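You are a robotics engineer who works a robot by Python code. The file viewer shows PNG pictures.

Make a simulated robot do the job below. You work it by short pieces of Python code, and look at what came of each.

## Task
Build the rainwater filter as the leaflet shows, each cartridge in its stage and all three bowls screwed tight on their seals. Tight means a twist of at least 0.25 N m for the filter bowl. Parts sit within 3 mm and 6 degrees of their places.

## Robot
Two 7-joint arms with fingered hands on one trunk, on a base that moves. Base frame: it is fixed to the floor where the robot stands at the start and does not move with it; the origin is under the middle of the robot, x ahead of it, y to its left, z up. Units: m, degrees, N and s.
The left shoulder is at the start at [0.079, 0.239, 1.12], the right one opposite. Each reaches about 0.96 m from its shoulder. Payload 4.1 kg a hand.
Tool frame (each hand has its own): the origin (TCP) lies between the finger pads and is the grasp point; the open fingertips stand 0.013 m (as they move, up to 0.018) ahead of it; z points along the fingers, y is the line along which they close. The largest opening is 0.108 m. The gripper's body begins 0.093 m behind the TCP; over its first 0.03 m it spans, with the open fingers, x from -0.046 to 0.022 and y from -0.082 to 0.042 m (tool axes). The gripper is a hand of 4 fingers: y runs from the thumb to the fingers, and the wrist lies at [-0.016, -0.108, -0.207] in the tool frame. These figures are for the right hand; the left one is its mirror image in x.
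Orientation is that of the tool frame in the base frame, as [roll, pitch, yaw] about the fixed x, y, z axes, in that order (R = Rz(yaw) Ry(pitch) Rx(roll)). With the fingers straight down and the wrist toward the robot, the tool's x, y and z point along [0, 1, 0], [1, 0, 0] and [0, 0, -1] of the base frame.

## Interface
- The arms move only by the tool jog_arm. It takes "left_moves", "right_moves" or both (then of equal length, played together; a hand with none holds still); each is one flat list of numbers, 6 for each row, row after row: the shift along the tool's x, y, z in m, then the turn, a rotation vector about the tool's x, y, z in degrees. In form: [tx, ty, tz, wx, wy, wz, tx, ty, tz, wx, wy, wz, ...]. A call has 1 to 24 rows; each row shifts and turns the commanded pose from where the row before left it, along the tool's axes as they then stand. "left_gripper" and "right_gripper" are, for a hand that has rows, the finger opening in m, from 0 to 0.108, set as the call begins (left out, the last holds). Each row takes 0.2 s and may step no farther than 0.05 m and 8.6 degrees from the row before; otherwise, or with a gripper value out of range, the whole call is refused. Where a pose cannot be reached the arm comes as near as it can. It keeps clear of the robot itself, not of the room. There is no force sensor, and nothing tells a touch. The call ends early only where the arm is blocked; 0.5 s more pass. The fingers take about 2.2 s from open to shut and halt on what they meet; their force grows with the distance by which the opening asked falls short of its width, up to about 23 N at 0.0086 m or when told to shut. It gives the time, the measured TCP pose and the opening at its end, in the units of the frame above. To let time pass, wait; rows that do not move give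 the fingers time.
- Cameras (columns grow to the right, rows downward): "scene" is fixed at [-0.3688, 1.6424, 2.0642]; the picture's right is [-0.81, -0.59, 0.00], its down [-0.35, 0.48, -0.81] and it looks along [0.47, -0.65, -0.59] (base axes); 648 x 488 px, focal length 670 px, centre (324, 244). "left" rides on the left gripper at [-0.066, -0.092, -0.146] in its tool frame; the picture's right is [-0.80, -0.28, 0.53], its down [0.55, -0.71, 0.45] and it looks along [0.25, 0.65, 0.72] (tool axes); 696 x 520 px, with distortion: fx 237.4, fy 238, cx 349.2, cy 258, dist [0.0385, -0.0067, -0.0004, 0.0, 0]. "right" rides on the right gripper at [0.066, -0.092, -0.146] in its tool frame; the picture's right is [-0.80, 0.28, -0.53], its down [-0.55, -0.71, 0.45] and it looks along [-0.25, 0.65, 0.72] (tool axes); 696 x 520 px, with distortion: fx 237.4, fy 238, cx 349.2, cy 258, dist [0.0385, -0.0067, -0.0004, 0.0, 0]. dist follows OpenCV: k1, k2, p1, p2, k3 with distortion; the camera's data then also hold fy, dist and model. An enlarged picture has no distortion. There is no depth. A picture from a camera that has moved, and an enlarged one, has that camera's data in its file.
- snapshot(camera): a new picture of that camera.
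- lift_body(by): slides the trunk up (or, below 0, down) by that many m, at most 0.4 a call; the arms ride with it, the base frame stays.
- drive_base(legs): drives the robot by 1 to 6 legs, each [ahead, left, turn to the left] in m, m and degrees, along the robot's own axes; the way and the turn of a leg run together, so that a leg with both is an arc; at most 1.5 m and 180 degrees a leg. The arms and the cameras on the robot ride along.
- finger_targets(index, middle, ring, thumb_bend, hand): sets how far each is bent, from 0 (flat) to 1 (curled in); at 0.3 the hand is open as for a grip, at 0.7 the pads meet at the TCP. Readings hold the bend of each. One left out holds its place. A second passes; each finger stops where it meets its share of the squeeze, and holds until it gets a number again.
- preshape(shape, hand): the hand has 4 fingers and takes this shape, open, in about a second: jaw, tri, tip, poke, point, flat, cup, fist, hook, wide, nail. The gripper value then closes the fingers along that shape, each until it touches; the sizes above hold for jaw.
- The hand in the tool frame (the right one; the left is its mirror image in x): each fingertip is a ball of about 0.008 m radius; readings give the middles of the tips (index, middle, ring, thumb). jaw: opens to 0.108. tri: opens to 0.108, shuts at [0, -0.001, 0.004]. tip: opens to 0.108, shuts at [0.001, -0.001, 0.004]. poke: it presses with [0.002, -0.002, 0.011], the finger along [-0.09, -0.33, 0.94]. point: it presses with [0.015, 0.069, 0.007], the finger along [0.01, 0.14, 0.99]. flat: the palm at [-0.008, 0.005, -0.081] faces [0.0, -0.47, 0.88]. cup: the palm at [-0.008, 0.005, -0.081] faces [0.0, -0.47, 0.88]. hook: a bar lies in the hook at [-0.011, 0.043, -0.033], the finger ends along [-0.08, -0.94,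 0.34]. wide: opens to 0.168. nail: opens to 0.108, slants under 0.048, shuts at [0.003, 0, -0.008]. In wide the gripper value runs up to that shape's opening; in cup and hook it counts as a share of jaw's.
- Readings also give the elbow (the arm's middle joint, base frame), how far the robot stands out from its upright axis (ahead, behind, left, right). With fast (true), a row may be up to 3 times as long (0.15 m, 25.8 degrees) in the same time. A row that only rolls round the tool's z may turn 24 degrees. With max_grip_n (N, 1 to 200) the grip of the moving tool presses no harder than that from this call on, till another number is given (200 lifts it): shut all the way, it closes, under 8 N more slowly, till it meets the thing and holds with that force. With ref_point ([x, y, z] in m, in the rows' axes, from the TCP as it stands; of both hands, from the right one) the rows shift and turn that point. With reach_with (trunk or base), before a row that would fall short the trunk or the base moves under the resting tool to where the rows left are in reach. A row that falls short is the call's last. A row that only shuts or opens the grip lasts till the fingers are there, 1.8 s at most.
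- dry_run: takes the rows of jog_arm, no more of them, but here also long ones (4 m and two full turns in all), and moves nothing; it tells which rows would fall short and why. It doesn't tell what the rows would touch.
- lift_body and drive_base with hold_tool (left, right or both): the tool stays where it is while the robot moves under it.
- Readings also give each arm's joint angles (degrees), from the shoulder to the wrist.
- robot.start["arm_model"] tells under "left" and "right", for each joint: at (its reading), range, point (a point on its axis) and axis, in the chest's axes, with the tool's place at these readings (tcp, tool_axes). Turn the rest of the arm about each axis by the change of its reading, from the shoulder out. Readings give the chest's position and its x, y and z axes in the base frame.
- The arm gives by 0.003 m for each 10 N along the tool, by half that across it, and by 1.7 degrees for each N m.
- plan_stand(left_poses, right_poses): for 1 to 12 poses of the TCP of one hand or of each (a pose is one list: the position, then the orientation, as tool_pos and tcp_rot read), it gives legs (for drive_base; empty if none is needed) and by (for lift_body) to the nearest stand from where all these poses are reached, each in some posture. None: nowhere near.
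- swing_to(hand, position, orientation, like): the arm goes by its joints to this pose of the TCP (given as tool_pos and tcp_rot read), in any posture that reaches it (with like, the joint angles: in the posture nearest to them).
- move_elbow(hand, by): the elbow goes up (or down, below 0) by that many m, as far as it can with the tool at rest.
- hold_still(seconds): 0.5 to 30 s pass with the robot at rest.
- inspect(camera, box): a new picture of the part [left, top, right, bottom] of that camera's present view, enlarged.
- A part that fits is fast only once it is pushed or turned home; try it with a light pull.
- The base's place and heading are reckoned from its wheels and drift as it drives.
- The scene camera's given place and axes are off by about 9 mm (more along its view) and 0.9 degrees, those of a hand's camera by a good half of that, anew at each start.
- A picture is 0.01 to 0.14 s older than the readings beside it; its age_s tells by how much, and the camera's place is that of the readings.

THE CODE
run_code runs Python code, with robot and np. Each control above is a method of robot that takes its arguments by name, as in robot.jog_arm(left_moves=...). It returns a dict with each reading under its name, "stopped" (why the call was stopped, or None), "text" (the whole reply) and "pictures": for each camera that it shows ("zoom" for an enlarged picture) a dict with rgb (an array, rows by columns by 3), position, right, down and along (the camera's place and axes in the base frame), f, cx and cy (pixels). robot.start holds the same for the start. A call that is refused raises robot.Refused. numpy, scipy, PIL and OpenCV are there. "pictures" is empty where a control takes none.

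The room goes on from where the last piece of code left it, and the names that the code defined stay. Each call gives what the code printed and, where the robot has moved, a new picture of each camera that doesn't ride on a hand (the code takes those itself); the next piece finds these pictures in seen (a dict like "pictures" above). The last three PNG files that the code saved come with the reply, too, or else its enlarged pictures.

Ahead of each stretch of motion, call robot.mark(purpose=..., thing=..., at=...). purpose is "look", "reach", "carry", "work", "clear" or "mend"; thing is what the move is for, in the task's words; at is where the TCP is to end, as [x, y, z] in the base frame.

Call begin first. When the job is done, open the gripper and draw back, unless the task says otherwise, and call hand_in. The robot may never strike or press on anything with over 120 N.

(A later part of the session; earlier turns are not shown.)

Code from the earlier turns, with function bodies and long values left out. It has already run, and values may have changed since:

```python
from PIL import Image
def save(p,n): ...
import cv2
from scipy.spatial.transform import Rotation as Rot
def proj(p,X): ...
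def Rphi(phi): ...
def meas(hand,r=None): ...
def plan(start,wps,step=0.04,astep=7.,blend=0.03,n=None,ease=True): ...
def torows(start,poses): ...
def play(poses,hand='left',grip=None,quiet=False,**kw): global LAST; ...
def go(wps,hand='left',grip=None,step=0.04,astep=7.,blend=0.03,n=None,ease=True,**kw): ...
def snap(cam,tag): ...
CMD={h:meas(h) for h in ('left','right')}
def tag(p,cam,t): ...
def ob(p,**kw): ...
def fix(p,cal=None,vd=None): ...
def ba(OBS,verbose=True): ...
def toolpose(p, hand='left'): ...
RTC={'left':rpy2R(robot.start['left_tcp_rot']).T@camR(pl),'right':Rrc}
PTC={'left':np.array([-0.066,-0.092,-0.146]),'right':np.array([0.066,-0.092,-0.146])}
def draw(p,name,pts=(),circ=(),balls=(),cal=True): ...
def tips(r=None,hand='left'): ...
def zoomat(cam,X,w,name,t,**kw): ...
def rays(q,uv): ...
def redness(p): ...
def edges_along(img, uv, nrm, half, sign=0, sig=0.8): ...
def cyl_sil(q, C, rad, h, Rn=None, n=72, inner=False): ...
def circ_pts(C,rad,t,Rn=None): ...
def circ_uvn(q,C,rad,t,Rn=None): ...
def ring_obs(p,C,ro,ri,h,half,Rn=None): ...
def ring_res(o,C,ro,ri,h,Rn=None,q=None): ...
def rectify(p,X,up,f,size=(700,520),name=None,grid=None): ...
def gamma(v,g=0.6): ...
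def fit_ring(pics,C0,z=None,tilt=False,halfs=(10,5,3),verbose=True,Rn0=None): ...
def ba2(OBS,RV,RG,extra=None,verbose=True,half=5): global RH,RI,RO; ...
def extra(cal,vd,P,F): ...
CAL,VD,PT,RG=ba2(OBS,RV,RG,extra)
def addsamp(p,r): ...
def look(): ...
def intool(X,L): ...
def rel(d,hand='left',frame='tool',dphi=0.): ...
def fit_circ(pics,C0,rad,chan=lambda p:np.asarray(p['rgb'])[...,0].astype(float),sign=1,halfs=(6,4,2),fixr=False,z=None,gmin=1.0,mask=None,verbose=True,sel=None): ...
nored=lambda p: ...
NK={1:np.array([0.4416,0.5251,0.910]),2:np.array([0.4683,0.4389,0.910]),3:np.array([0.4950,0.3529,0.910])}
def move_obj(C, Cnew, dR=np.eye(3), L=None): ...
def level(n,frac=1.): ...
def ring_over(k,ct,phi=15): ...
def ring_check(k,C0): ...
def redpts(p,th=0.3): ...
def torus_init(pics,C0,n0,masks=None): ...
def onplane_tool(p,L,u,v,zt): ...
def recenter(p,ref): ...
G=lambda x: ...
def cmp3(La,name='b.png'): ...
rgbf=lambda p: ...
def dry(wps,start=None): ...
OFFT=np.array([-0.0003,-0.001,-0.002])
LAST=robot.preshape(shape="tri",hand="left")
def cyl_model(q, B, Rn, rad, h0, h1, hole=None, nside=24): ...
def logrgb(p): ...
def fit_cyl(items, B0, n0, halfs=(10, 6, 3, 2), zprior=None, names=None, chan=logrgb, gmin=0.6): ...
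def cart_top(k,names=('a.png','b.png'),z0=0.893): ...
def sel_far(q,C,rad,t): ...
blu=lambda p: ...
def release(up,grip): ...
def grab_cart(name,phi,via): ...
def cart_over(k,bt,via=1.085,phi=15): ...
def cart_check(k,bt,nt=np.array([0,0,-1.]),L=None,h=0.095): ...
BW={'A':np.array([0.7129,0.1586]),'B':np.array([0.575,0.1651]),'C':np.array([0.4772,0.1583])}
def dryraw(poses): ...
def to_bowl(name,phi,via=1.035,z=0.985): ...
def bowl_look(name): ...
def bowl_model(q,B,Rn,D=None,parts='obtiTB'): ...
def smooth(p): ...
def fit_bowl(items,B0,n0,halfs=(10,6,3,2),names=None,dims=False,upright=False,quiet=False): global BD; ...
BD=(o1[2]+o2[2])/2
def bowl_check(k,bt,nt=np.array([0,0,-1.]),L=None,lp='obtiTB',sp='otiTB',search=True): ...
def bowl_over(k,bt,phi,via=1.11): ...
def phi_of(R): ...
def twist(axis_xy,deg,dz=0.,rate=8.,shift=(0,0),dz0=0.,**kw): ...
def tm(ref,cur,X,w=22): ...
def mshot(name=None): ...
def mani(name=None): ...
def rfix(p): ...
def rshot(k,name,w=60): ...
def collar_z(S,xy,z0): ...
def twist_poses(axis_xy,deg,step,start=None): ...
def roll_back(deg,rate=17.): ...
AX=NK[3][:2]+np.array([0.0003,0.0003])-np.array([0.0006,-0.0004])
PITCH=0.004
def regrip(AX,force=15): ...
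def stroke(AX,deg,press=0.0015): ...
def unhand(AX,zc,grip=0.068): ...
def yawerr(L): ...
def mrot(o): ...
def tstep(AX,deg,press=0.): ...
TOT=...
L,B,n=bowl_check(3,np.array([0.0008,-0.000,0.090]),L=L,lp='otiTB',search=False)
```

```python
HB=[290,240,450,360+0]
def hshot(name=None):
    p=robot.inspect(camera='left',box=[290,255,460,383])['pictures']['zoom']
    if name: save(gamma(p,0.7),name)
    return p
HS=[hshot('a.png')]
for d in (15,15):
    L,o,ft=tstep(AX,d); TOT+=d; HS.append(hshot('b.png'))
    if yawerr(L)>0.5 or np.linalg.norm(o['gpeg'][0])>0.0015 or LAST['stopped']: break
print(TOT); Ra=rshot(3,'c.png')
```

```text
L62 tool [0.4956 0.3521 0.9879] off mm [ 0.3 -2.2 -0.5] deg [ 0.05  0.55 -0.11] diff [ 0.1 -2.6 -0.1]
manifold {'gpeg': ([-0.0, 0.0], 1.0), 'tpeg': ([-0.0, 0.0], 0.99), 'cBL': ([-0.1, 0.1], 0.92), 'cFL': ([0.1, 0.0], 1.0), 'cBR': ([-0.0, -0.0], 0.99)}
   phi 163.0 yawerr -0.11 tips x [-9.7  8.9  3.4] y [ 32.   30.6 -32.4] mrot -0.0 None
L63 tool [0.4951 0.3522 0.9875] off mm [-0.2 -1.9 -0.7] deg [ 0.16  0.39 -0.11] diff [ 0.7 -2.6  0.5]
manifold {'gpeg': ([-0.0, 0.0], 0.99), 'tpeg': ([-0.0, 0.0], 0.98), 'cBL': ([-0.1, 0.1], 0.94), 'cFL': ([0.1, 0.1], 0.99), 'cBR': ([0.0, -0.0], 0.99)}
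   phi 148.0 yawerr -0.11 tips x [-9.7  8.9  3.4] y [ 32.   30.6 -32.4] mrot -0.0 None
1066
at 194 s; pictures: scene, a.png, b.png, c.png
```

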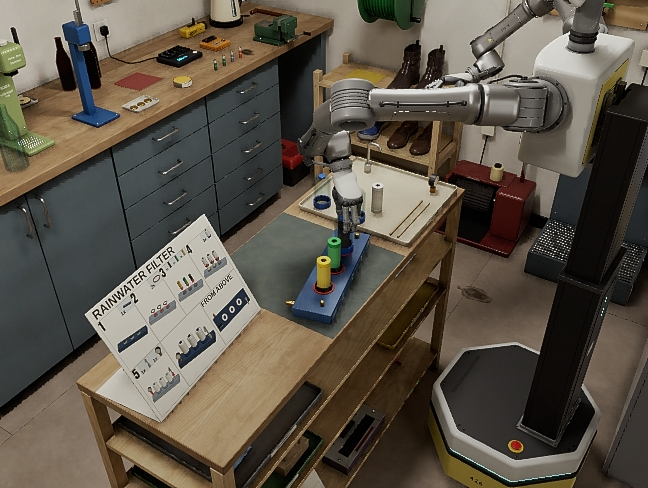

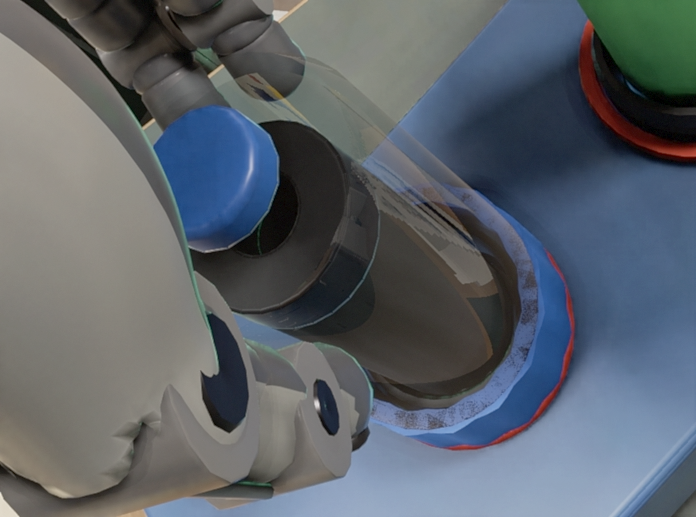

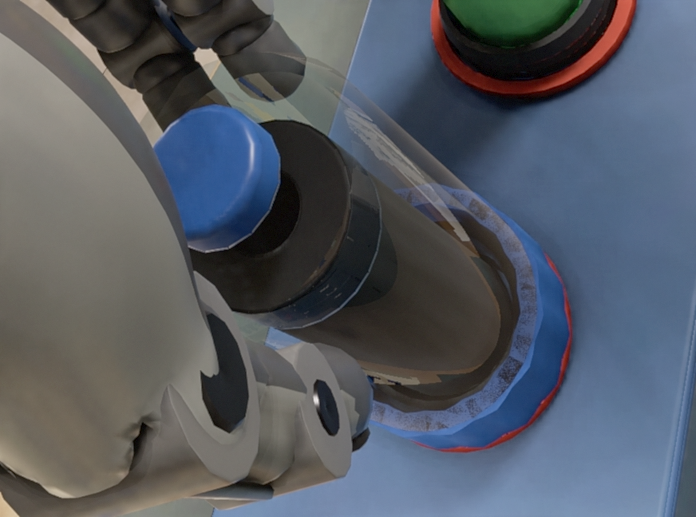

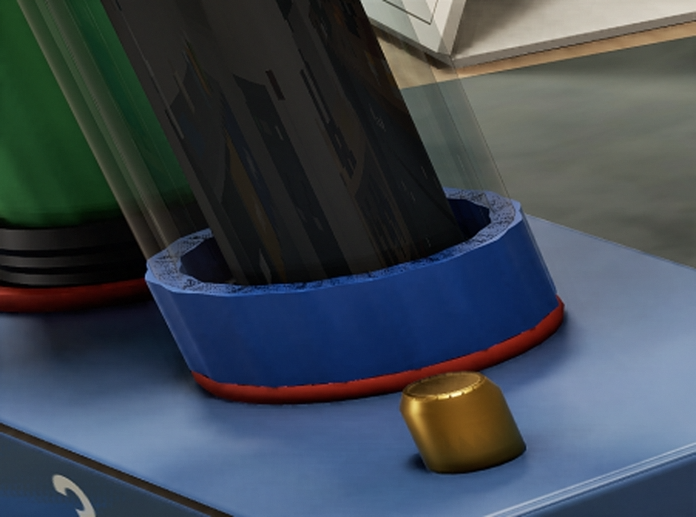

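```python
def shift_of(a,b,box):
    x0,y0,x1,y1=box; A=cv2.cvtColor(np.asarray(a['rgb']).astype(np.uint8),cv2.COLOR_RGB2GRAY).astype(np.float32); B_=cv2.cvtColor(np.asarray(b['rgb']).astype(np.uint8),cv2.COLOR_RGB2GRAY).astype(np.float32)
    gA=cv2.GaussianBlur(np.log(A+10),(0,0),1); gB=cv2.GaussianBlur(np.log(B_+10),(0,0),1)
    gA=np.hypot(*np.gradient(gA)); gB=np.hypot(*np.gradient(gB)); m=20
    s=cv2.matchTemplate(gB[max(y0-m,0):y1+m,x0-m:x1+m],gA[y0:y1,x0:x1],cv2.TM_CCOEFF_NORMED); j,i=np.unravel_index(s.argmax(),s.shape)
    sub=lambda l,c,r_:0.5*(l-r_)/(l-2*c+r_)
    di=sub(s[j,i-1],s[j,i],s[j,i+1]) if 0<i<s.shape[1]-1 else 0; dj=sub(s[j-1,i],s[j,i],s[j+1,i]) if 0<j<s.shape[0]-1 else 0
    return round(float(i+di-m),1),round(float(j+dj-(y0-max(y0-m,0))),1),round(float(s.max()),2)
def flex(a,b): return 'thumb',shift_of(a,b,(280,340,375,470)),'index',shift_of(a,b,(200,22,310,100))
print(flex(HS[0],HS[1]),flex(HS[0],HS[2]))
for d in (14,10,10):
    L,o,ft=tstep(AX,d); TOT+=d; HS.append(hshot('b.png')); f=flex(HS[0],HS[-1]); print(f)
    if yawerr(L)>0.25 or np.linalg.norm(o['gpeg'][0])>0.0015 or LAST['stopped'] or abs(f[1][0])>3: break
print(TOT); Ra=rshot(3,'c.png')
```

```text
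('thumb', (0.2, 0.7, 0.94), 'index', (0.2, 0.6, 0.62)) ('thumb', (-0.0, 0.4, 0.88), 'index', (0.2, 0.2, 0.64))
L64 tool [0.495  0.353  0.9886] off mm [-0.5 -1.   0.6] deg [ 0.29  0.39 -0.26] diff [-0.5 -0.1  0. ]
manifold {'gpeg': ([-0.0, 0.1], 0.98), 'tpeg': ([-0.0, -0.0], 0.99), 'cBL': ([-0.0, 0.1], 0.96), 'cFL': ([0.0, 0.1], 0.99), 'cBR': ([0.0, -0.0], 0.99)}
   phi 134.0 yawerr -0.26 tips x [-10.    8.9   3.4] y [ 30.5  30.6 -32.4] mrot -0.0 None
('thumb', (0.2, 0.5, 0.82), 'index', (2.5, -0.3, 0.48))
L65 tool [0.4947 0.353  0.9877] off mm [-0.9 -0.8 -0.2] deg [ 0.18  0.24 -0.14] diff [0.1 0.2 1.5]
manifold {'gpeg': ([-0.0, 0.1], 0.97), 'tpeg': ([-0.0, -0.0], 0.99), 'cBL': ([-0.0, 0.1], 0.97), 'cFL': ([0.1, 0.1], 0.99), 'cBR': ([0.1, 0.0], 0.76)}
   phi 124.0 yawerr -0.14 tips x [-10.    8.9   3.4] y [ 30.5  30.6 -32.4] mrot -0.0 None
('thumb', (0.1, 0.5, 0.76), 'index', (1.7, 0.0, 0.44))
L66 tool [0.4947 0.3533 0.988 ] off mm [-0.9 -0.4  0.2] deg [0.55 0.18 0.66] diff [ 0.4 -0.2  0.4]
manifold {'gpeg': ([-0.0, 0.1], 0.96), 'tpeg': ([-0.0, -0.0], 0.99), 'cBL': ([-0.0, 0.1], 0.99), 'cFL': ([0.0, 0.1], 0.98), 'cBR': ([2.9, 0.5], 0.84)}
   phi 114.0 yawerr 0.66 tips x [-9.6 10.1  3.4] y [ 31.9  31.  -32.4] mrot 0.0 None
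('thumb', (-0.1, 0.2, 0.68), 'index', (-2.7, 1.0, 0.42))
1100
at 197 s; pictures: scene, b.png, c.png
```

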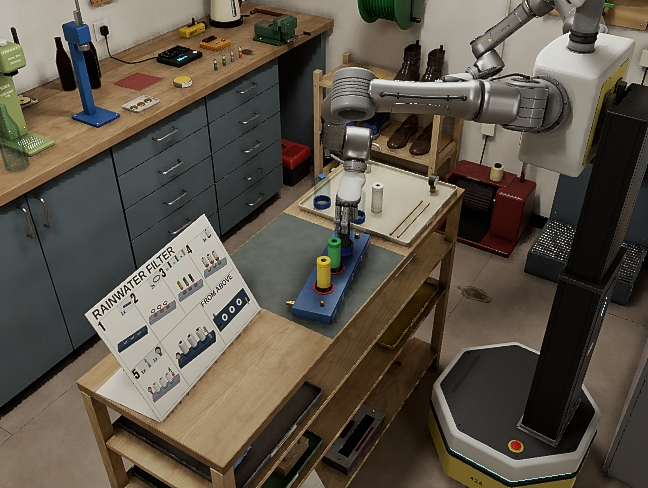

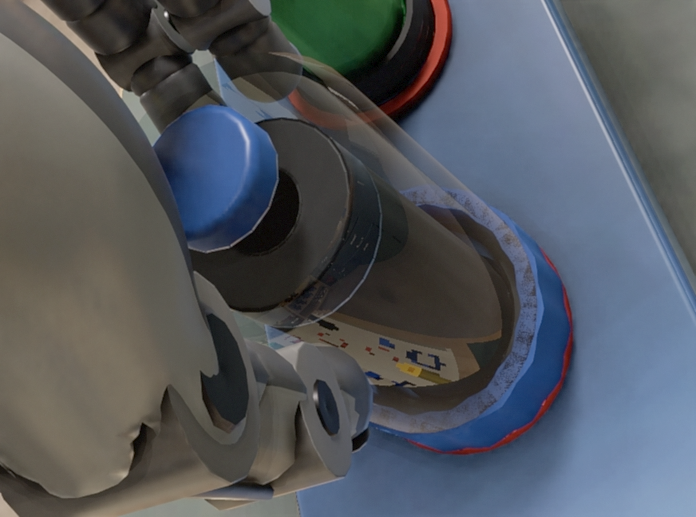

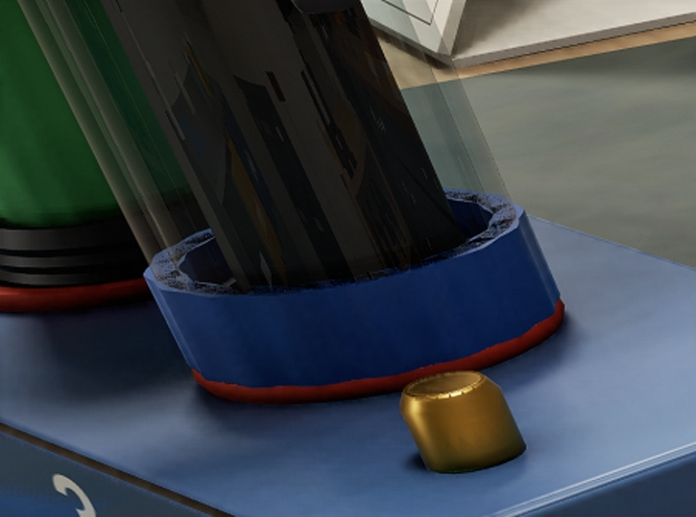

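```python
def collar_phase(H,Bt,show=None):
    # phase of the collar's polygon in the hand's frame, from the lower outline (hand camera zoom H, base Bt in tool frame)
    q=dict(H); q.update(cam='left',tag='x'); Rc=RTC['left']; q.update(position=PTC['left'],right=Rc[:,0],down=Rc[:,1],along=Rc[:,2]); q=fix(q)
    t=np.radians(np.arange(0,360,0.5)); rr=np.arange(0.021,0.031,0.0001)
    X=np.array(Bt)+[0,0,-BD[2]]+rr[:,None,None]*np.stack([np.cos(t),np.sin(t),0*t],1)[None]
    uv=proj(q,X.reshape(-1,3)).reshape(len(rr),len(t),2).astype(np.float32)-.5
    return cv2.remap(np.asarray(H['rgb']).astype(np.uint8),uv[...,0],uv[...,1],cv2.INTER_CUBIC)
Bt=np.array([-0.0007,-0.0003,0.0909])
im=np.concatenate([G(collar_phase(h,Bt))[:,200:560] for h in HS],0); im=cv2.resize(im,None,fx=2.5,fy=1.3)
Image.fromarray(im).save('a.png')
```

```text
at 197 s; pictures: a.png
```

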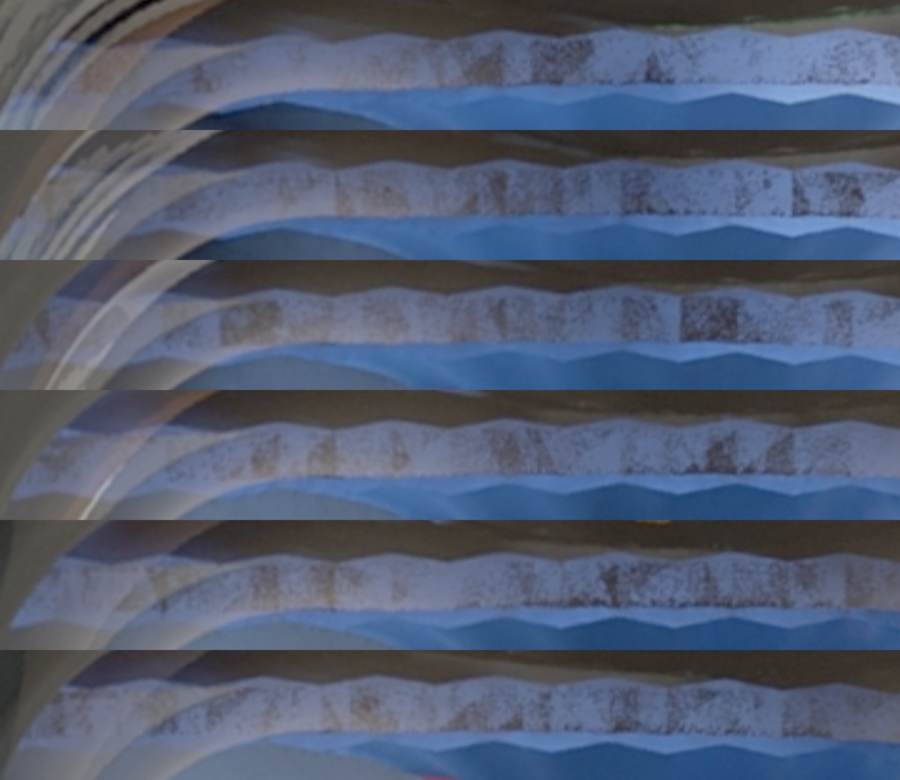

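```python
L,o,ft=tstep(AX,2); TOT+=2; HS.append(hshot()); y1=yawerr(L)
robot.mark(purpose="clear",thing="first filter bowl",at=[0.495,0.353,1.04])
p,R=CMD['left']; play([(p+[0,0,0.001],R),(p+[0,0,0.002],R),(p+[0,0,0.002],R)],grip=0.072)
L=look(); HS.append(hshot()); print('spring back',y1-yawerr(L),'Nm',(y1-yawerr(L))/1.7); mani()
im=np.concatenate([G(collar_phase(h,Bt))[:,200:560] for h in HS[-4:]],0); im=cv2.resize(im,None,fx=2.5,fy=1.3); Image.fromarray(im).save('a.png')
Ra=rshot(3,'c.png')
```

```text
L67 tool [0.4952 0.3535 0.9878] off mm [-0.3 -0.1  0.1] deg [0.36 0.18 1.16] diff [-0.9 -0.2  0.5]
manifold {'gpeg': ([-0.0, 0.1], 0.96), 'tpeg': ([-0.0, -0.0], 0.99), 'cBL': ([-0.0, 0.1], 0.99), 'cFL': ([0.0, 0.1], 0.98), 'cBR': ([4.4, 0.5], 0.83)}
   phi 112.0 yawerr 1.16 tips x [-9.6 10.1  3.4] y [ 31.9  31.  -34.1] mrot 0.0 None
t=198.8 left pos [0.4963 0.3545 0.988 ] rot [-180.0, 0.1, -158.1] w 0.0674 | err mm [ 0.7  0.9 -1.8] deg [ 0.04 -0.09 -0.1 ] | q [85.3, 55.4, -118.5, 95.7, -95.0, 80.9, -10.4] stopped None
L68 tool [0.4968 0.3546 0.9875] off mm [ 1.3  0.9 -2.3] deg [ 0.03 -0.05 -0.09] diff [-1.  -0.1  1.1]
spring back 1.2478060707961791 Nm 0.734003571056576
manifold {'gpeg': ([-0.0, 0.1], 0.96), 'tpeg': ([-0.0, -0.0], 0.99), 'cBL': ([-0.0, 0.1], 0.99), 'cFL': ([0.1, 0.1], 0.98), 'cBR': ([8.5, 2.0], 0.79)}
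at 199 s; pictures: scene, a.png, c.png
```

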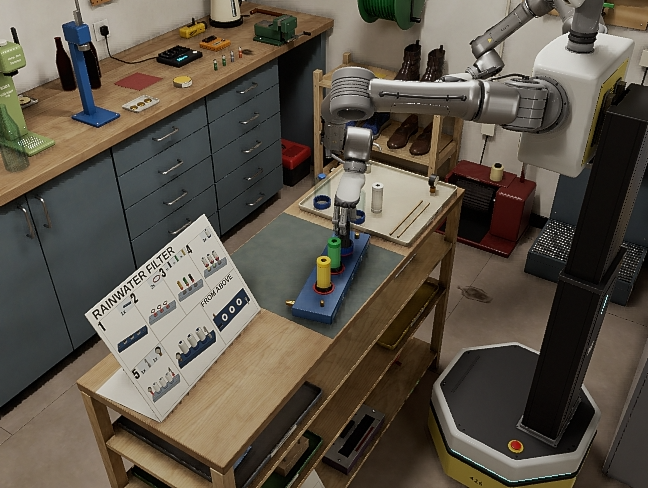

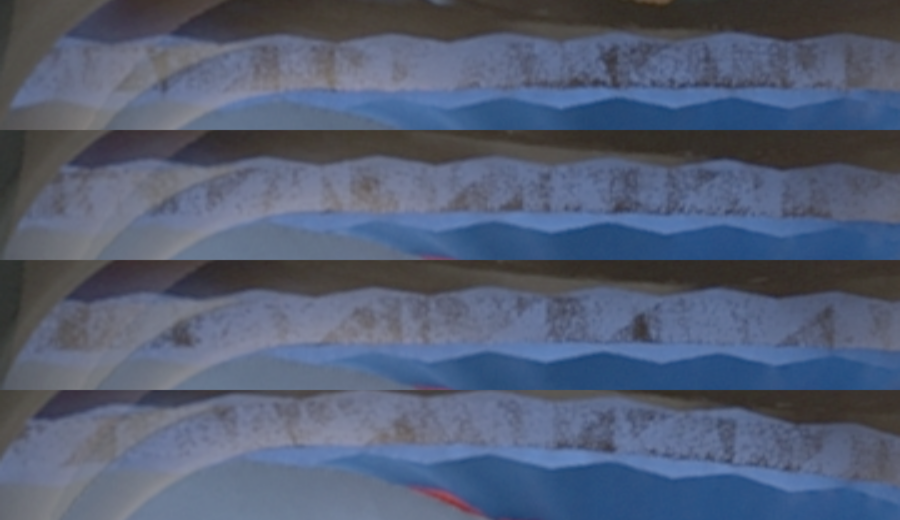

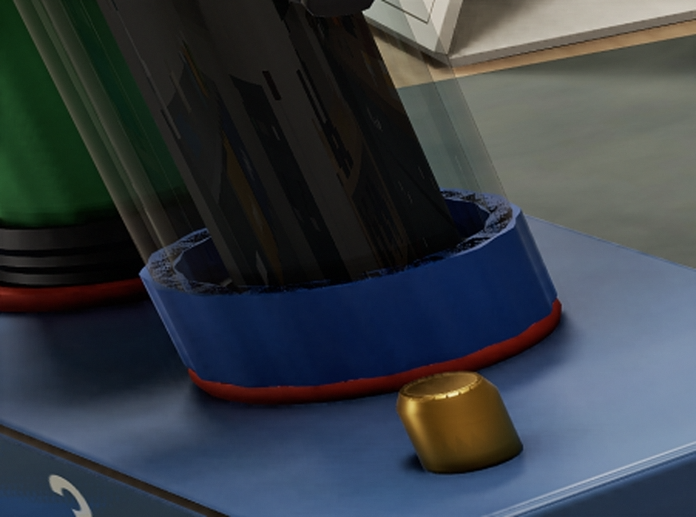

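```python
def unwind_path(p0,phi0,p1,phi1,rate=16.,maxn=24):
    n=min(int(np.ceil(abs(phi1-phi0)/rate))+2,maxn); k=np.arange(n)+.5; w=np.minimum(1,np.minimum(k,n-k)/2+0.1); s=np.cumsum(w)/w.sum()
    return [(p0+(p1-p0)*x,Rphi(phi0+(phi1-phi0)*x)) for x in s]
p,R=CMD['left']; up=np.r_[p[:2],1.04]; Rg=Rphi(45); tg=np.r_[BW['B'],0.957]-Rg@np.array([0.001,0.0008,0])-OFFT
path=unwind_path(up,-248,np.r_[tg[:2],1.03],45,rate=35)
rest=[(tg,Rg),(np.r_[tg[:2],1.13],Rg),(np.r_[NK[2][:2],1.13],Rphi(22)),(np.r_[NK[2][:2],1.0],Rphi(22))]
print(dryraw([(up,R)]+path+rest+[(np.r_[NK[2][:2],1.0],Rphi(22-46*i)) for i in range(1,9)][:24-len(path)-5]),len(path))
```

```text
every row is in reach 11
at 199 s; pictures: scene
```

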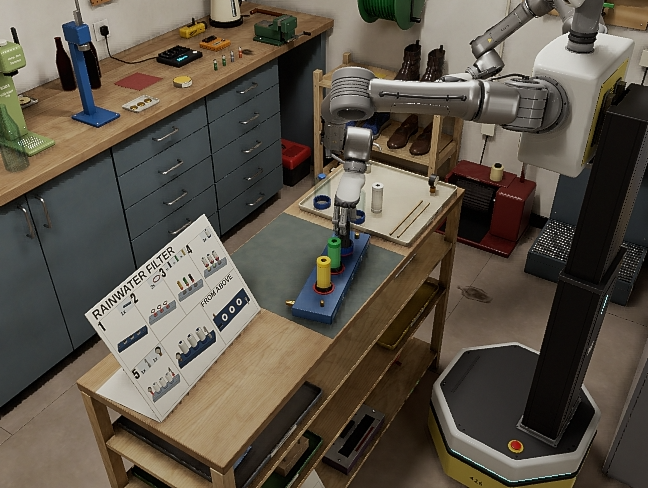

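```python
def ease(n):
    k=np.arange(n)+.5; w=np.minimum(1,np.minimum(k,n-k)/2+0.1); return np.cumsum(w)/w.sum()
def unwind_to(xy,phi0,phi1,zup=1.045,n=24,nup=5,zend=None):
    p,R=CMD['left']; s=ease(n); su=np.r_[ease(nup),np.ones(n-nup)]; st=np.r_[np.zeros(nup),ease(n-nup)]; zend=zup if zend is None else zend
    return [(np.r_[p[:2]+(np.array(xy)-p[:2])*c,p[2]+(zup-p[2])*b+(zend-zup)*c**2],Rphi(phi0+(phi1-phi0)*a)) for a,b,c in zip(s,su,st)]
robot.mark(purpose="reach",thing="second filter bowl",at=[0.575,0.1651,0.957])
ps=unwind_to(tg[:2],-248,45,zend=1.02); t=dryraw(ps); print(t)
if t.startswith('every'):
    play(ps,fast=True)
    go([(tg,Rg)],step=0.025)
    L=look(); La=zoomat('left',np.r_[BW['B'],0.91],220,'a.png',L['tag']); Sa=zoomat('scene',np.r_[BW['B'],0.91],95,'b.png','s')
    o3=fit_bowl([(La,'obtiTB'),(Sa,'oti')],np.r_[BW['B'],0.8644],[0,0,1.],halfs=(8,5,3,2),names=['a.png','b.png']); print(intool(o3[0]+o3[1]*0.09,L)*1000,intool(np.r_[BW['B'],0.9544],L)*1000)
```

```text
every row is in reach
t=204.2 left pos [0.5766 0.1663 1.0168] rot [-180.0, 0.0, 135.0] w 0.0723 | err mm [ 1.2  1.5 -3.2] deg [-0.  0. -0.] | q [85.2, 43.7, -114.4, 121.4, 48.3, -85.3, 153.3] stopped None
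t=205.6 left pos [0.5767 0.1654 0.9564] rot [179.9, -0.1, 134.9] w 0.0723 | err mm [ 1.3  0.6 -2.6] deg [ 0.14 -0.   -0.1 ] | q [79.7, 39.7, -116.6, 115.0, 43.5, -83.0, 154.4] stopped None
L69 tool [0.5775 0.1646 0.9566] off mm [ 2.1 -0.2 -2.4] deg [ 0.09 -0.   -0.13] diff [-1.6  1.5 -0.3]
bowl [0.5763 0.1656 0.8647] tilt deg [0.04 0.16] res 0.75 [173, 106]
[1.6317 0.0262 1.8443] [ 2.0873 -1.4453  2.1559]
at 206 s; pictures: scene, a.png, b.png
```

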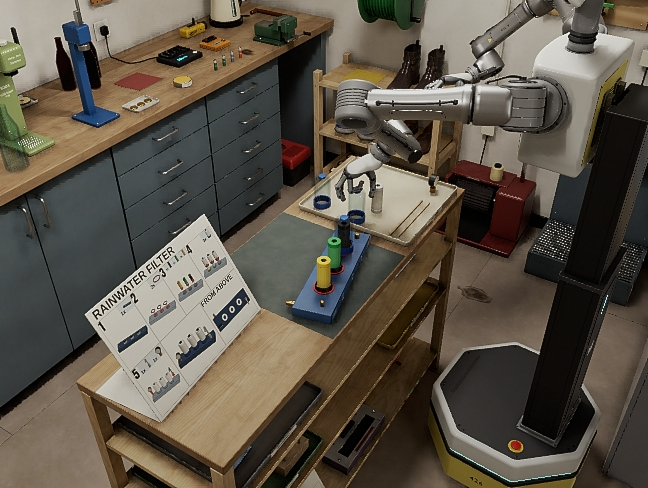

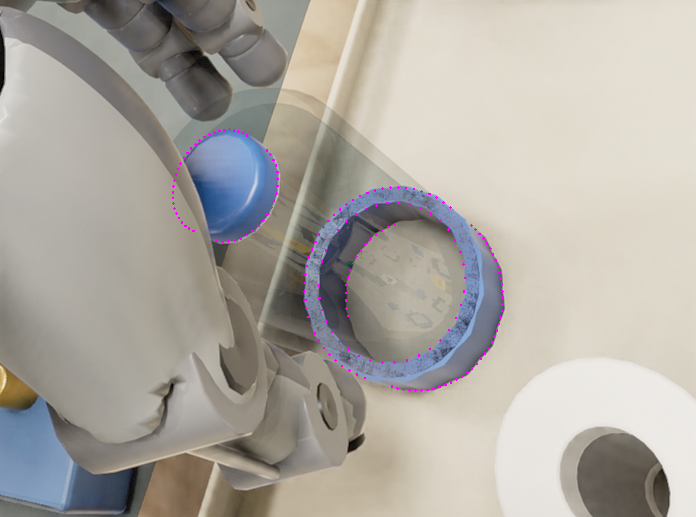

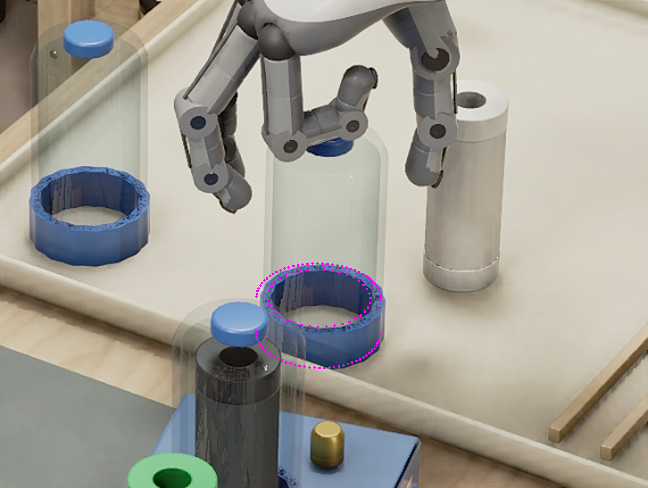

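```python
go([rel([0.0005,-0.0008,0])],n=1,grip=0.0,max_grip_n=15); print(LAST['left_fingertips'])
L=look(); bt=np.array([0.0,0.0,L['tool'][0][2]-0.8644])
robot.mark(purpose="carry",thing="second filter bowl",at=[0.4683,0.4389,1.0])
L,B,n=bowl_over(2,bt,22,via=1.125)
```

```text
t=206.9 left pos [0.5775 0.1651 0.9573] rot [179.9, -0.1, 134.9] w 0.053 | err mm [ 3.   0.5 -1.7] deg [ 0.14 -0.   -0.1 ] | q [79.7, 39.8, -116.6, 115.2, 43.5, -83.1, 154.6] stopped None
[[-0.0086, 0.0312, 0.0047], [0.0093, 0.0346, 0.0041], [0.0266, -0.0068, -0.0604], [0.0034, -0.0385, 0.0027]]
L70 tool [0.5767 0.1642 0.9561] off mm [ 2.2 -0.4 -2.9] deg [ 0.07  0.06 -0.14] diff [1.5 1.8 2.4]
t=210.4 left pos [0.4691 0.4389 1.0903] rot [179.8, -0.2, 112.0] w 0.0478 | err mm [ 1.3  0.  -0.9] deg [ 0.26 -0.11 -0.  ] | q [79.9, 100.5, -124.3, 137.9, 14.6, -52.7, 112.7] stopped None
[[-0.0097, 0.0302, 0.0045], [0.0086, 0.0312, 0.0029], [0.027, -0.0052, -0.071], [0.0025, -0.0352, 0.0035]]
L71 tool [0.4697 0.4383 1.0907] off mm [ 1.9 -0.6 -0.5] deg [ 0.24 -0.09  0.04] diff [-1.3  1.2 -0.8]
bowl [0.4696 0.4382 0.9977] tilt deg [-0.4   0.85] res 0.71 [169, 164]
base in tool [-0.3083 -0.477  92.9819] axis [ 0.0198  0.0022 -0.9998] base-neck [ 1.2631 -0.6711 87.7194]
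at 210 s; pictures: scene, a.png, b.png
```

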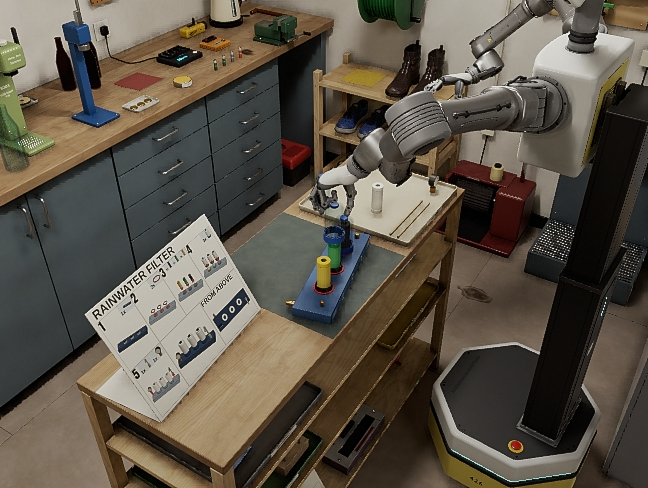

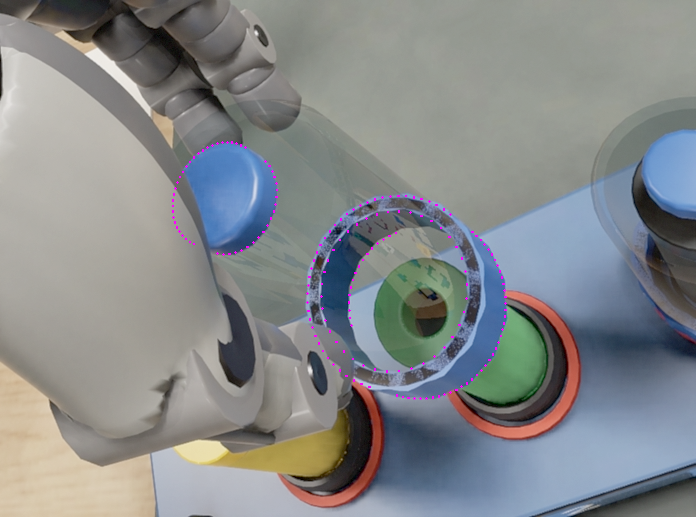

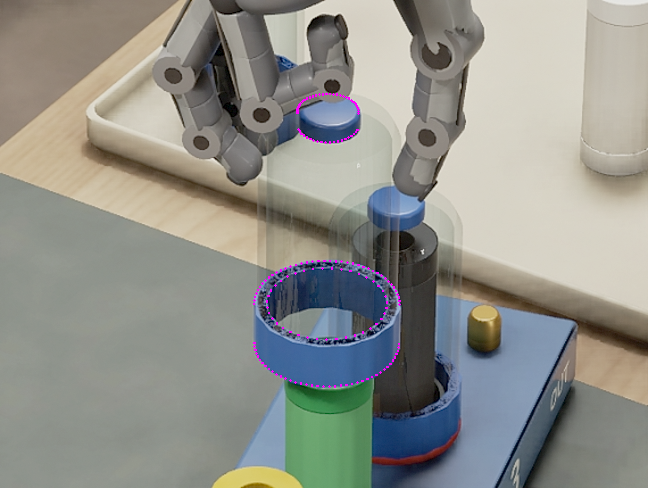

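```python
bt=intool(B,L); nt=L['tool'][1].T@n
w1=move_obj(B,np.r_[NK[2][:2]+[0.0005,0],0.993],level(n),L); w2=(w1[0]+[0,0,-0.078],w1[1])
go([w1,w2],step=0.014,blend=0.003); print(LAST['left_fingertips'])
L,B,n=bowl_check(2,bt,nt,lp='otiTB')
```

```text
t=212.5 left pos [0.4694 0.4374 1.009 ] rot [-179.9, -0.9, 112.0] w 0.0478 | err mm [ 1.7 -0.8  0.5] deg [-0.06  0.03  0.  ] | q [68.0, 90.9, -123.2, 129.4, 2.7, -52.2, 124.4] stopped None
[[-0.0097, 0.0302, 0.0045], [0.0086, 0.0312, 0.0029], [0.027, -0.0052, -0.071], [0.0025, -0.0352, 0.0035]]
L72 tool [0.4698 0.4369 1.0077] off mm [ 2.1 -1.3 -0.7] deg [-0.06  0.08 -0.01] diff [-0.9  1.   2.5]
bowl [0.4687 0.4375 0.9145] tilt deg [0.23 0.45] res 0.7 [128, 119]
base in tool [-0.4612 -0.5654 93.2245] axis [ 0.0219  0.0041 -0.9998] base-neck [ 0.3993 -1.3633  4.5125]
at 212 s; pictures: scene, a.png, b.png
```

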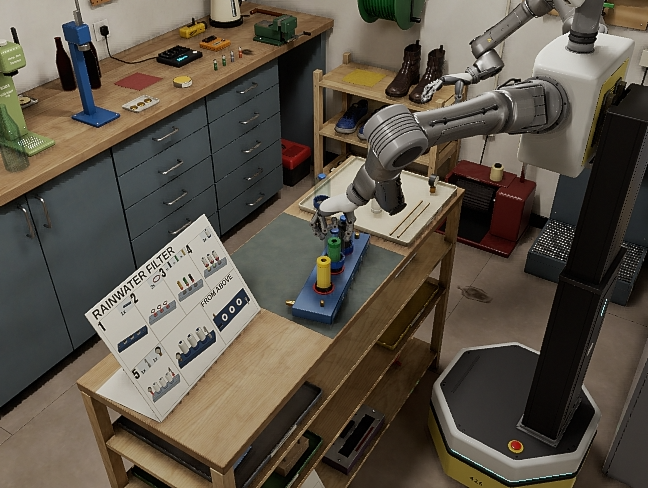

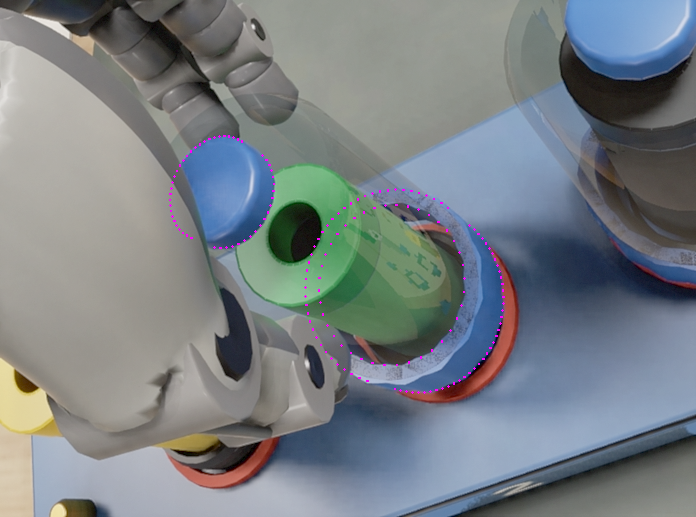

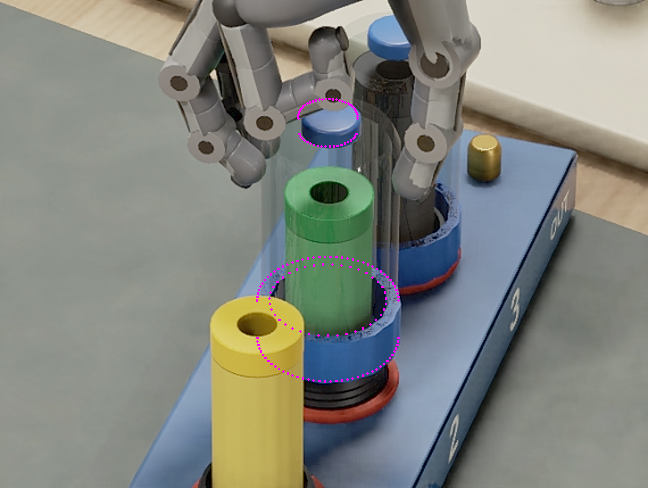

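```python
p,R=CMD['left']; d=np.array([0.0,0.0011,0])
go([(p+d+[0,0,-0.001],R),(p+d+[0,0,-0.008],R)],step=0.003,blend=0.001); print(LAST['left_fingertips'])
L,B,n=bowl_check(2,bt,nt,lp='otiTB',search=False); print(collar_z(L['Sa'],NK[2][:2],B[2]))
AX=NK[2][:2]+np.array([0.0003,0.0003])-np.array([0.0010,-0.0005])
print('axis vs bowl',(CMD['left'][0]+CMD['left'][1]@bt)[:2]-AX)
print(dryraw(twist_poses(AX,365,365/22)))
```

```text
t=214.0 left pos [0.4707 0.4384 1.0014] rot [-180.0, -0.9, 111.9] w 0.0477 | err mm [ 3.  -0.9  0.9] deg [-0.02 -0.06 -0.1 ] | q [67.1, 90.4, -122.9, 128.5, 1.8, -51.8, 125.0] stopped None
[[-0.0097, 0.0302, 0.0045], [0.011, 0.0322, 0.0034], [0.027, -0.0052, -0.071], [0.0028, -0.0339, 0.003]]
L73 tool [0.47   0.4383 1.0014] off mm [ 2.3 -1.   0.9] deg [ 0.01 -0.11 -0.07] diff [ 1.3  0.2 -0. ]
bowl [0.4687 0.4387 0.91  ] tilt deg [0.12 0.1 ] res 0.68 [121, 112]
base in tool [-0.5472 -1.1588 91.4338] axis [ 0.0168  0.0036 -0.9999] base-neck [ 0.391  -0.1646 -0.0166]
0.909883362965636
axis vs bowl [-0.0009  0.0005]
every row is in reach
at 214 s; pictures: scene, a.png, b.png
```

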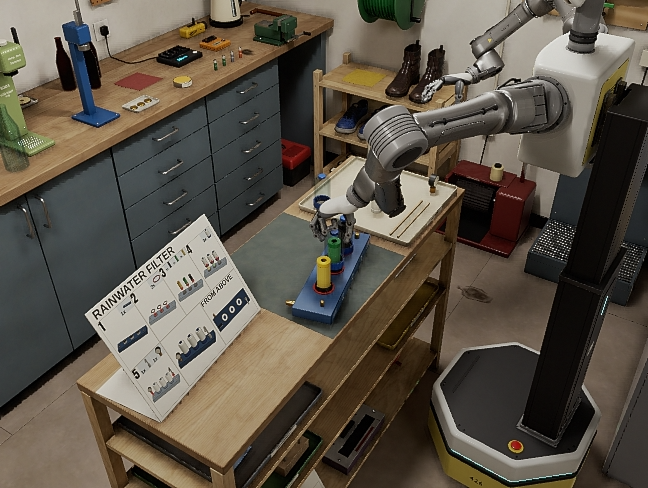

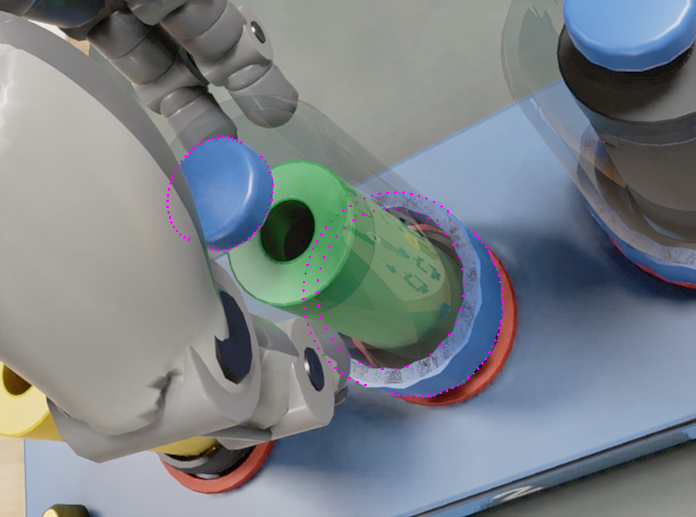

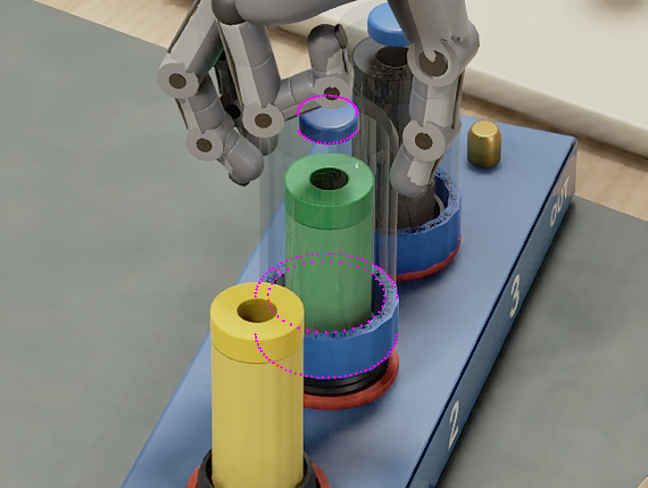

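```python
robot.mark(purpose="work",thing="second filter bowl, screw on",at=[0.4683,0.4389,0.99])
AXc=(CMD['left'][0]+CMD['left'][1]@intool(B,L))[:2]
stroke(AXc,190,press=0.0)
L,B,n=bowl_check(2,intool(B,L),nt,lp='otiTB',search=False); z=collar_z(L['Sa'],NK[2][:2],B[2]); print(z)
if z<0.9088 and not LAST['stopped']:
    stroke(AXc,175,press=0.0)
    L,B,n=bowl_check(2,intool(B,L),nt,lp='otiTB',search=False); z=collar_z(L['Sa'],NK[2][:2],B[2]); print(z)
mani();
```

```text
t=219.3 left pos [0.4667 0.4404 0.9989] rot [-179.8, -0.9, -78.0] w 0.0489 | err mm [1.9 0.  0.5] deg [ 0.07 -0.14  0.  ] | q [57.3, 72.0, -85.5, 76.5, -68.8, 91.3, 22.4] stopped None
[[-0.0091, 0.0302, 0.0044], [0.01, 0.0312, 0.0026], [0.027, -0.0052, -0.071], [0.0029, -0.0353, 0.0031]] ["left joints allow a turn about the tool's z of: [250.0, -270.0]"]
L74 tool [0.4667 0.4407 0.9984] off mm [2.  0.3 0.1] deg [ 0.11 -0.19  0.05] diff [-0.1 -0.6  1. ]
bowl [0.4684 0.4394 0.9079] tilt deg [-0.05  0.  ] res 0.53 [125, 121]
base in tool [ 0.2126 -0.9972 90.5791] axis [ 0.015  -0.0038 -0.9999] base-neck [ 0.1432  0.5278 -2.1357]
0.9075642662830358
t=224.2 left pos [0.4703 0.4383 0.9964] rot [179.8, -0.9, 107.0] w 0.0488 | err mm [ 2.7 -0.9 -0. ] deg [ 0.03 -0.25 -0.  ] | q [72.6, 89.5, -108.6, 121.8, -153.3, 46.5, -79.0] stopped None
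[[-0.0091, 0.0302, 0.0044], [0.0092, 0.0311, 0.0048], [0.027, -0.0052, -0.071], [0.0029, -0.0353, 0.0031]] ["left joints allow a turn about the tool's z of: [70.0, -310.0]"]
L75 tool [0.471  0.438  0.9968] off mm [ 3.4 -1.2  0.4] deg [ 0.07 -0.24 -0.09] diff [-1.5  0.7 -0.8]
bowl [0.4693 0.4386 0.9061] tilt deg [0.33 0.37] res 0.93 [129, 109]
base in tool [-0.3926 -1.8157 90.6781] axis [ 0.0209  0.0109 -0.9997] base-neck [ 1.0001 -0.315  -3.9014]
0.9056985929868427
manifold {'gpeg': ([-0.0, 0.1], 0.97), 'tpeg': ([-0.0, -0.0], 0.99), 'cBL': ([-0.0, -0.0], 1.0), 'cFL': ([0.0, 0.1], 0.97), 'cBR': ([1.7, -2.9], 0.61)}
at 224 s; pictures: scene, a.png, b.png
```

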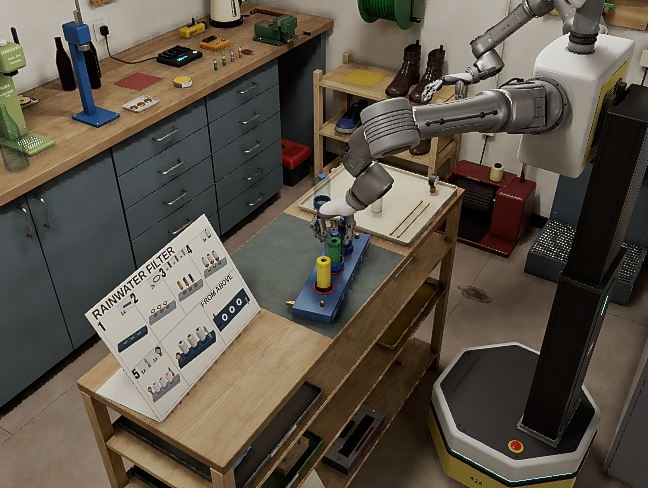

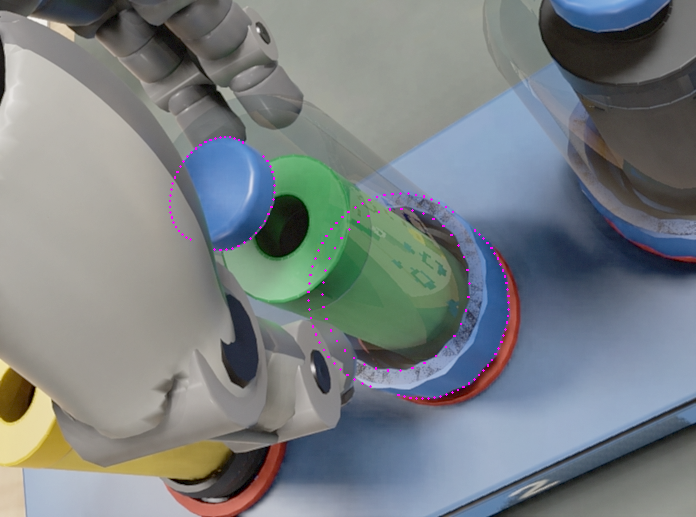

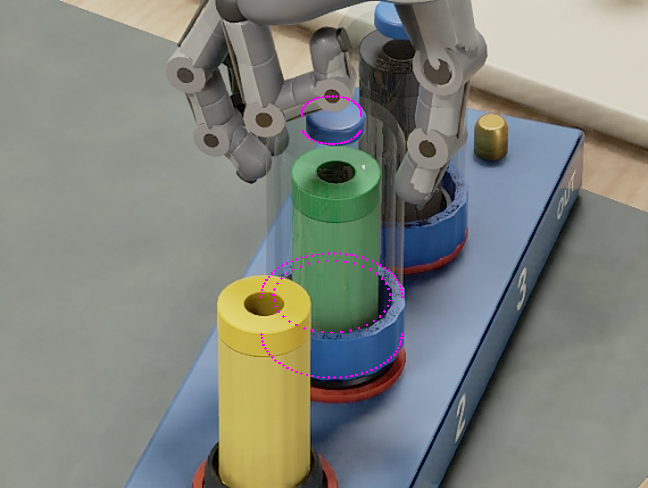

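```python
def swing_back(AX,zc,phi0,phi1,lift=0.007,grip=0.067,zoff=0.0013):
    p,R=CMD['left']; z=zc+0.0915+zoff
    play([(np.r_[p[:2],z],R),(np.r_[p[:2],z],R)],grip=grip,quiet=True)
    n=24; s=ease(n); h=np.r_[0.3,0.7,np.ones(n-5),0.7,0.3,0]*lift; ps=[]
    for i,(a,b) in enumerate(zip(s,h)):
        Rr=Rphi(phi0+(phi1-phi0)*a); f=min(1,(i+1)/3)
        xy=p[:2]*(1-f)+f*(AX-(Rr@np.array([0.0008,0.0003,0]))[:2]*(a**4)); ps.append((np.r_[xy,z+b],Rr))
    return play(ps,fast=True)
def grip_now(force): 
    play([CMD['left']],grip=0.0,max_grip_n=force,quiet=True); print(LAST['left_fingertips'])
AX=NK[2][:2]+np.array([0.0003,0.0001])-np.array([0.002,-0.0006])
swing_back(AX,0.9057,-343,22)
L,B,n=bowl_check(2,np.array([0.0008,0.0003,0.0915]),lp='otiTB',search=False); print(collar_z(L['Sa'],NK[2][:2],B[2]))
```

```text
t=230.8 left pos [0.468  0.4378 0.9966] rot [179.9, -0.1, 111.9] w 0.0668 | err mm [ 1.4 -0.9 -1.9] deg [ 0.13 -0.06 -0.1 ] | q [63.7, 90.4, -120.3, 127.8, 0.3, -51.2, 125.6] stopped None
L76 tool [0.4679 0.4382 0.9966] off mm [ 1.3 -0.5 -1.9] deg [ 0.16 -0.02 -0.21] diff [ 0.2 -0.9  0. ]
bowl [0.4688 0.4384 0.9059] tilt deg [0.28 0.11] res 0.68 [126, 106]
base in tool [-0.3811  0.7581 90.7016] axis [ 0.0024  0.0066 -1.    ] base-neck [ 0.482  -0.4884 -4.1157]
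0.9056842651660726
at 231 s; pictures: scene, a.png, b.png
```

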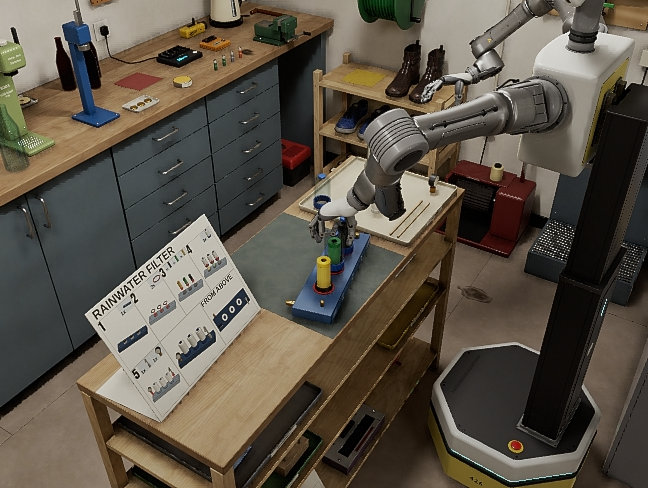

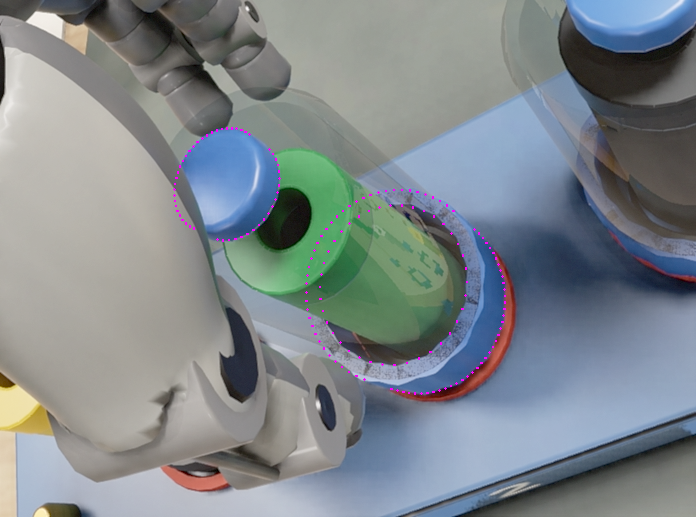

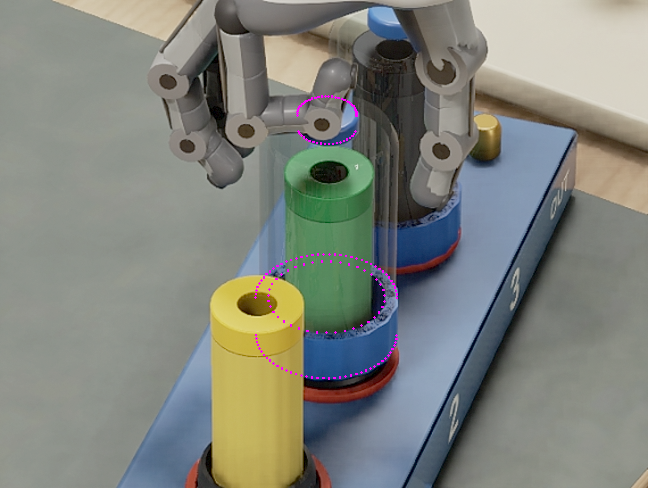

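```python
play([rel([-0.0008,0.0003,0])],grip=0.0,max_grip_n=15,quiet=True); print(LAST['left_fingertips'])
AX=(CMD['left'][0]+CMD['left'][1]@np.array([0.0004,0.0003,0]))[:2]
stroke(AX,190,press=0.001); stroke(AX,175,press=0.0)
L,B,n=bowl_check(2,np.array([0.0004,0.0,0.0905]),lp='otiTB',search=False); z=collar_z(L['Sa'],NK[2][:2],B[2]); print(z); mani()
if not LAST['stopped'] and 0.9005<z<0.9028:
    swing_back(AX,z,-343,22)
    L,B,n=bowl_check(2,np.array([0.0008,0.0003,0.0915]),lp='otiTB',search=False); print(collar_z(L['Sa'],NK[2][:2],B[2]))
```

```text
[[-0.0097, 0.0321, 0.0048], [0.0095, 0.0348, 0.0039], [0.0272, -0.0079, -0.0656], [0.003, -0.0332, 0.0029]]
t=237.6 left pos [0.4687 0.4408 0.9936] rot [180.0, 0.3, -78.2] w 0.0478 | err mm [ 1.2  1.7 -1.8] deg [ 0.29  0.06 -0.2 ] | q [57.1, 70.8, -85.4, 75.4, -69.9, 91.9, 22.9] stopped None
[[-0.0109, 0.0316, 0.0043], [0.0087, 0.0326, 0.004], [0.0268, -0.0039, -0.0708], [0.003, -0.0332, 0.0029]] ["left joints allow a turn about the tool's z of: [250.0, -140.0]"]
t=242.5 left pos [0.4701 0.4375 0.9917] rot [179.7, -0.1, 107.0] w 0.0484 | err mm [ 2.9 -0.6 -1.7] deg [ 0.18 -0.26 -0.  ] | q [72.4, 89.0, -109.6, 121.6, -155.3, 45.9, -76.5] stopped None
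[[-0.0109, 0.0316, 0.0043], [0.0097, 0.0326, 0.0036], [0.0268, -0.0039, -0.0708], [0.003, -0.0332, 0.0029]] ["left joints allow a turn about the tool's z of: [80.0, -360.0]"]
L77 tool [0.4699 0.4382 0.9917] off mm [ 2.8  0.  -1.7] deg [ 0.16 -0.29 -0.04] diff [ 0.4 -1.3  0. ]
bowl [0.4697 0.4397 0.9027] tilt deg [ 0.03 -0.03] res 0.68 [124, 98]
base in tool [ 1.386  -0.3004 89.0262] axis [ 0.0006  0.0061 -1.    ] base-neck [ 1.3742  0.762  -7.3291]
0.9016709120137637
manifold {'gpeg': ([-0.0, 0.1], 0.97), 'tpeg': ([-0.0, -0.0], 0.99), 'cBL': ([-0.0, -0.0], 1.0), 'cFL': ([0.0, 0.1], 0.97), 'cBR': ([-2.9, 3.6], 0.67)}
t=249.0 left pos [0.4693 0.4359 0.9907] rot [179.9, 0.1, 111.8] w 0.0674 | err mm [ 2.  -1.8 -3.8] deg [-0.06 -0.13 -0.2 ] | q [65.0, 89.5, -122.5, 127.3, -0.8, -51.2, 127.4] stopped None
L78 tool [0.4684 0.4358 0.9913] off mm [ 1.1 -1.9 -3.2] deg [-0.03 -0.11 -0.23] diff [ 1.8  0.1 -1.2]
bowl [0.4687 0.4379 0.9013] tilt deg [0.18 0.2 ] res 0.54 [125, 103]
base in tool [ 1.8962  0.8597 89.958 ] axis [ 0.0009  0.0059 -1.    ] base-neck [ 0.3709 -1.0329 -8.6754]
0.9017245744412207
at 249 s; pictures: scene, a.png, b.png
```

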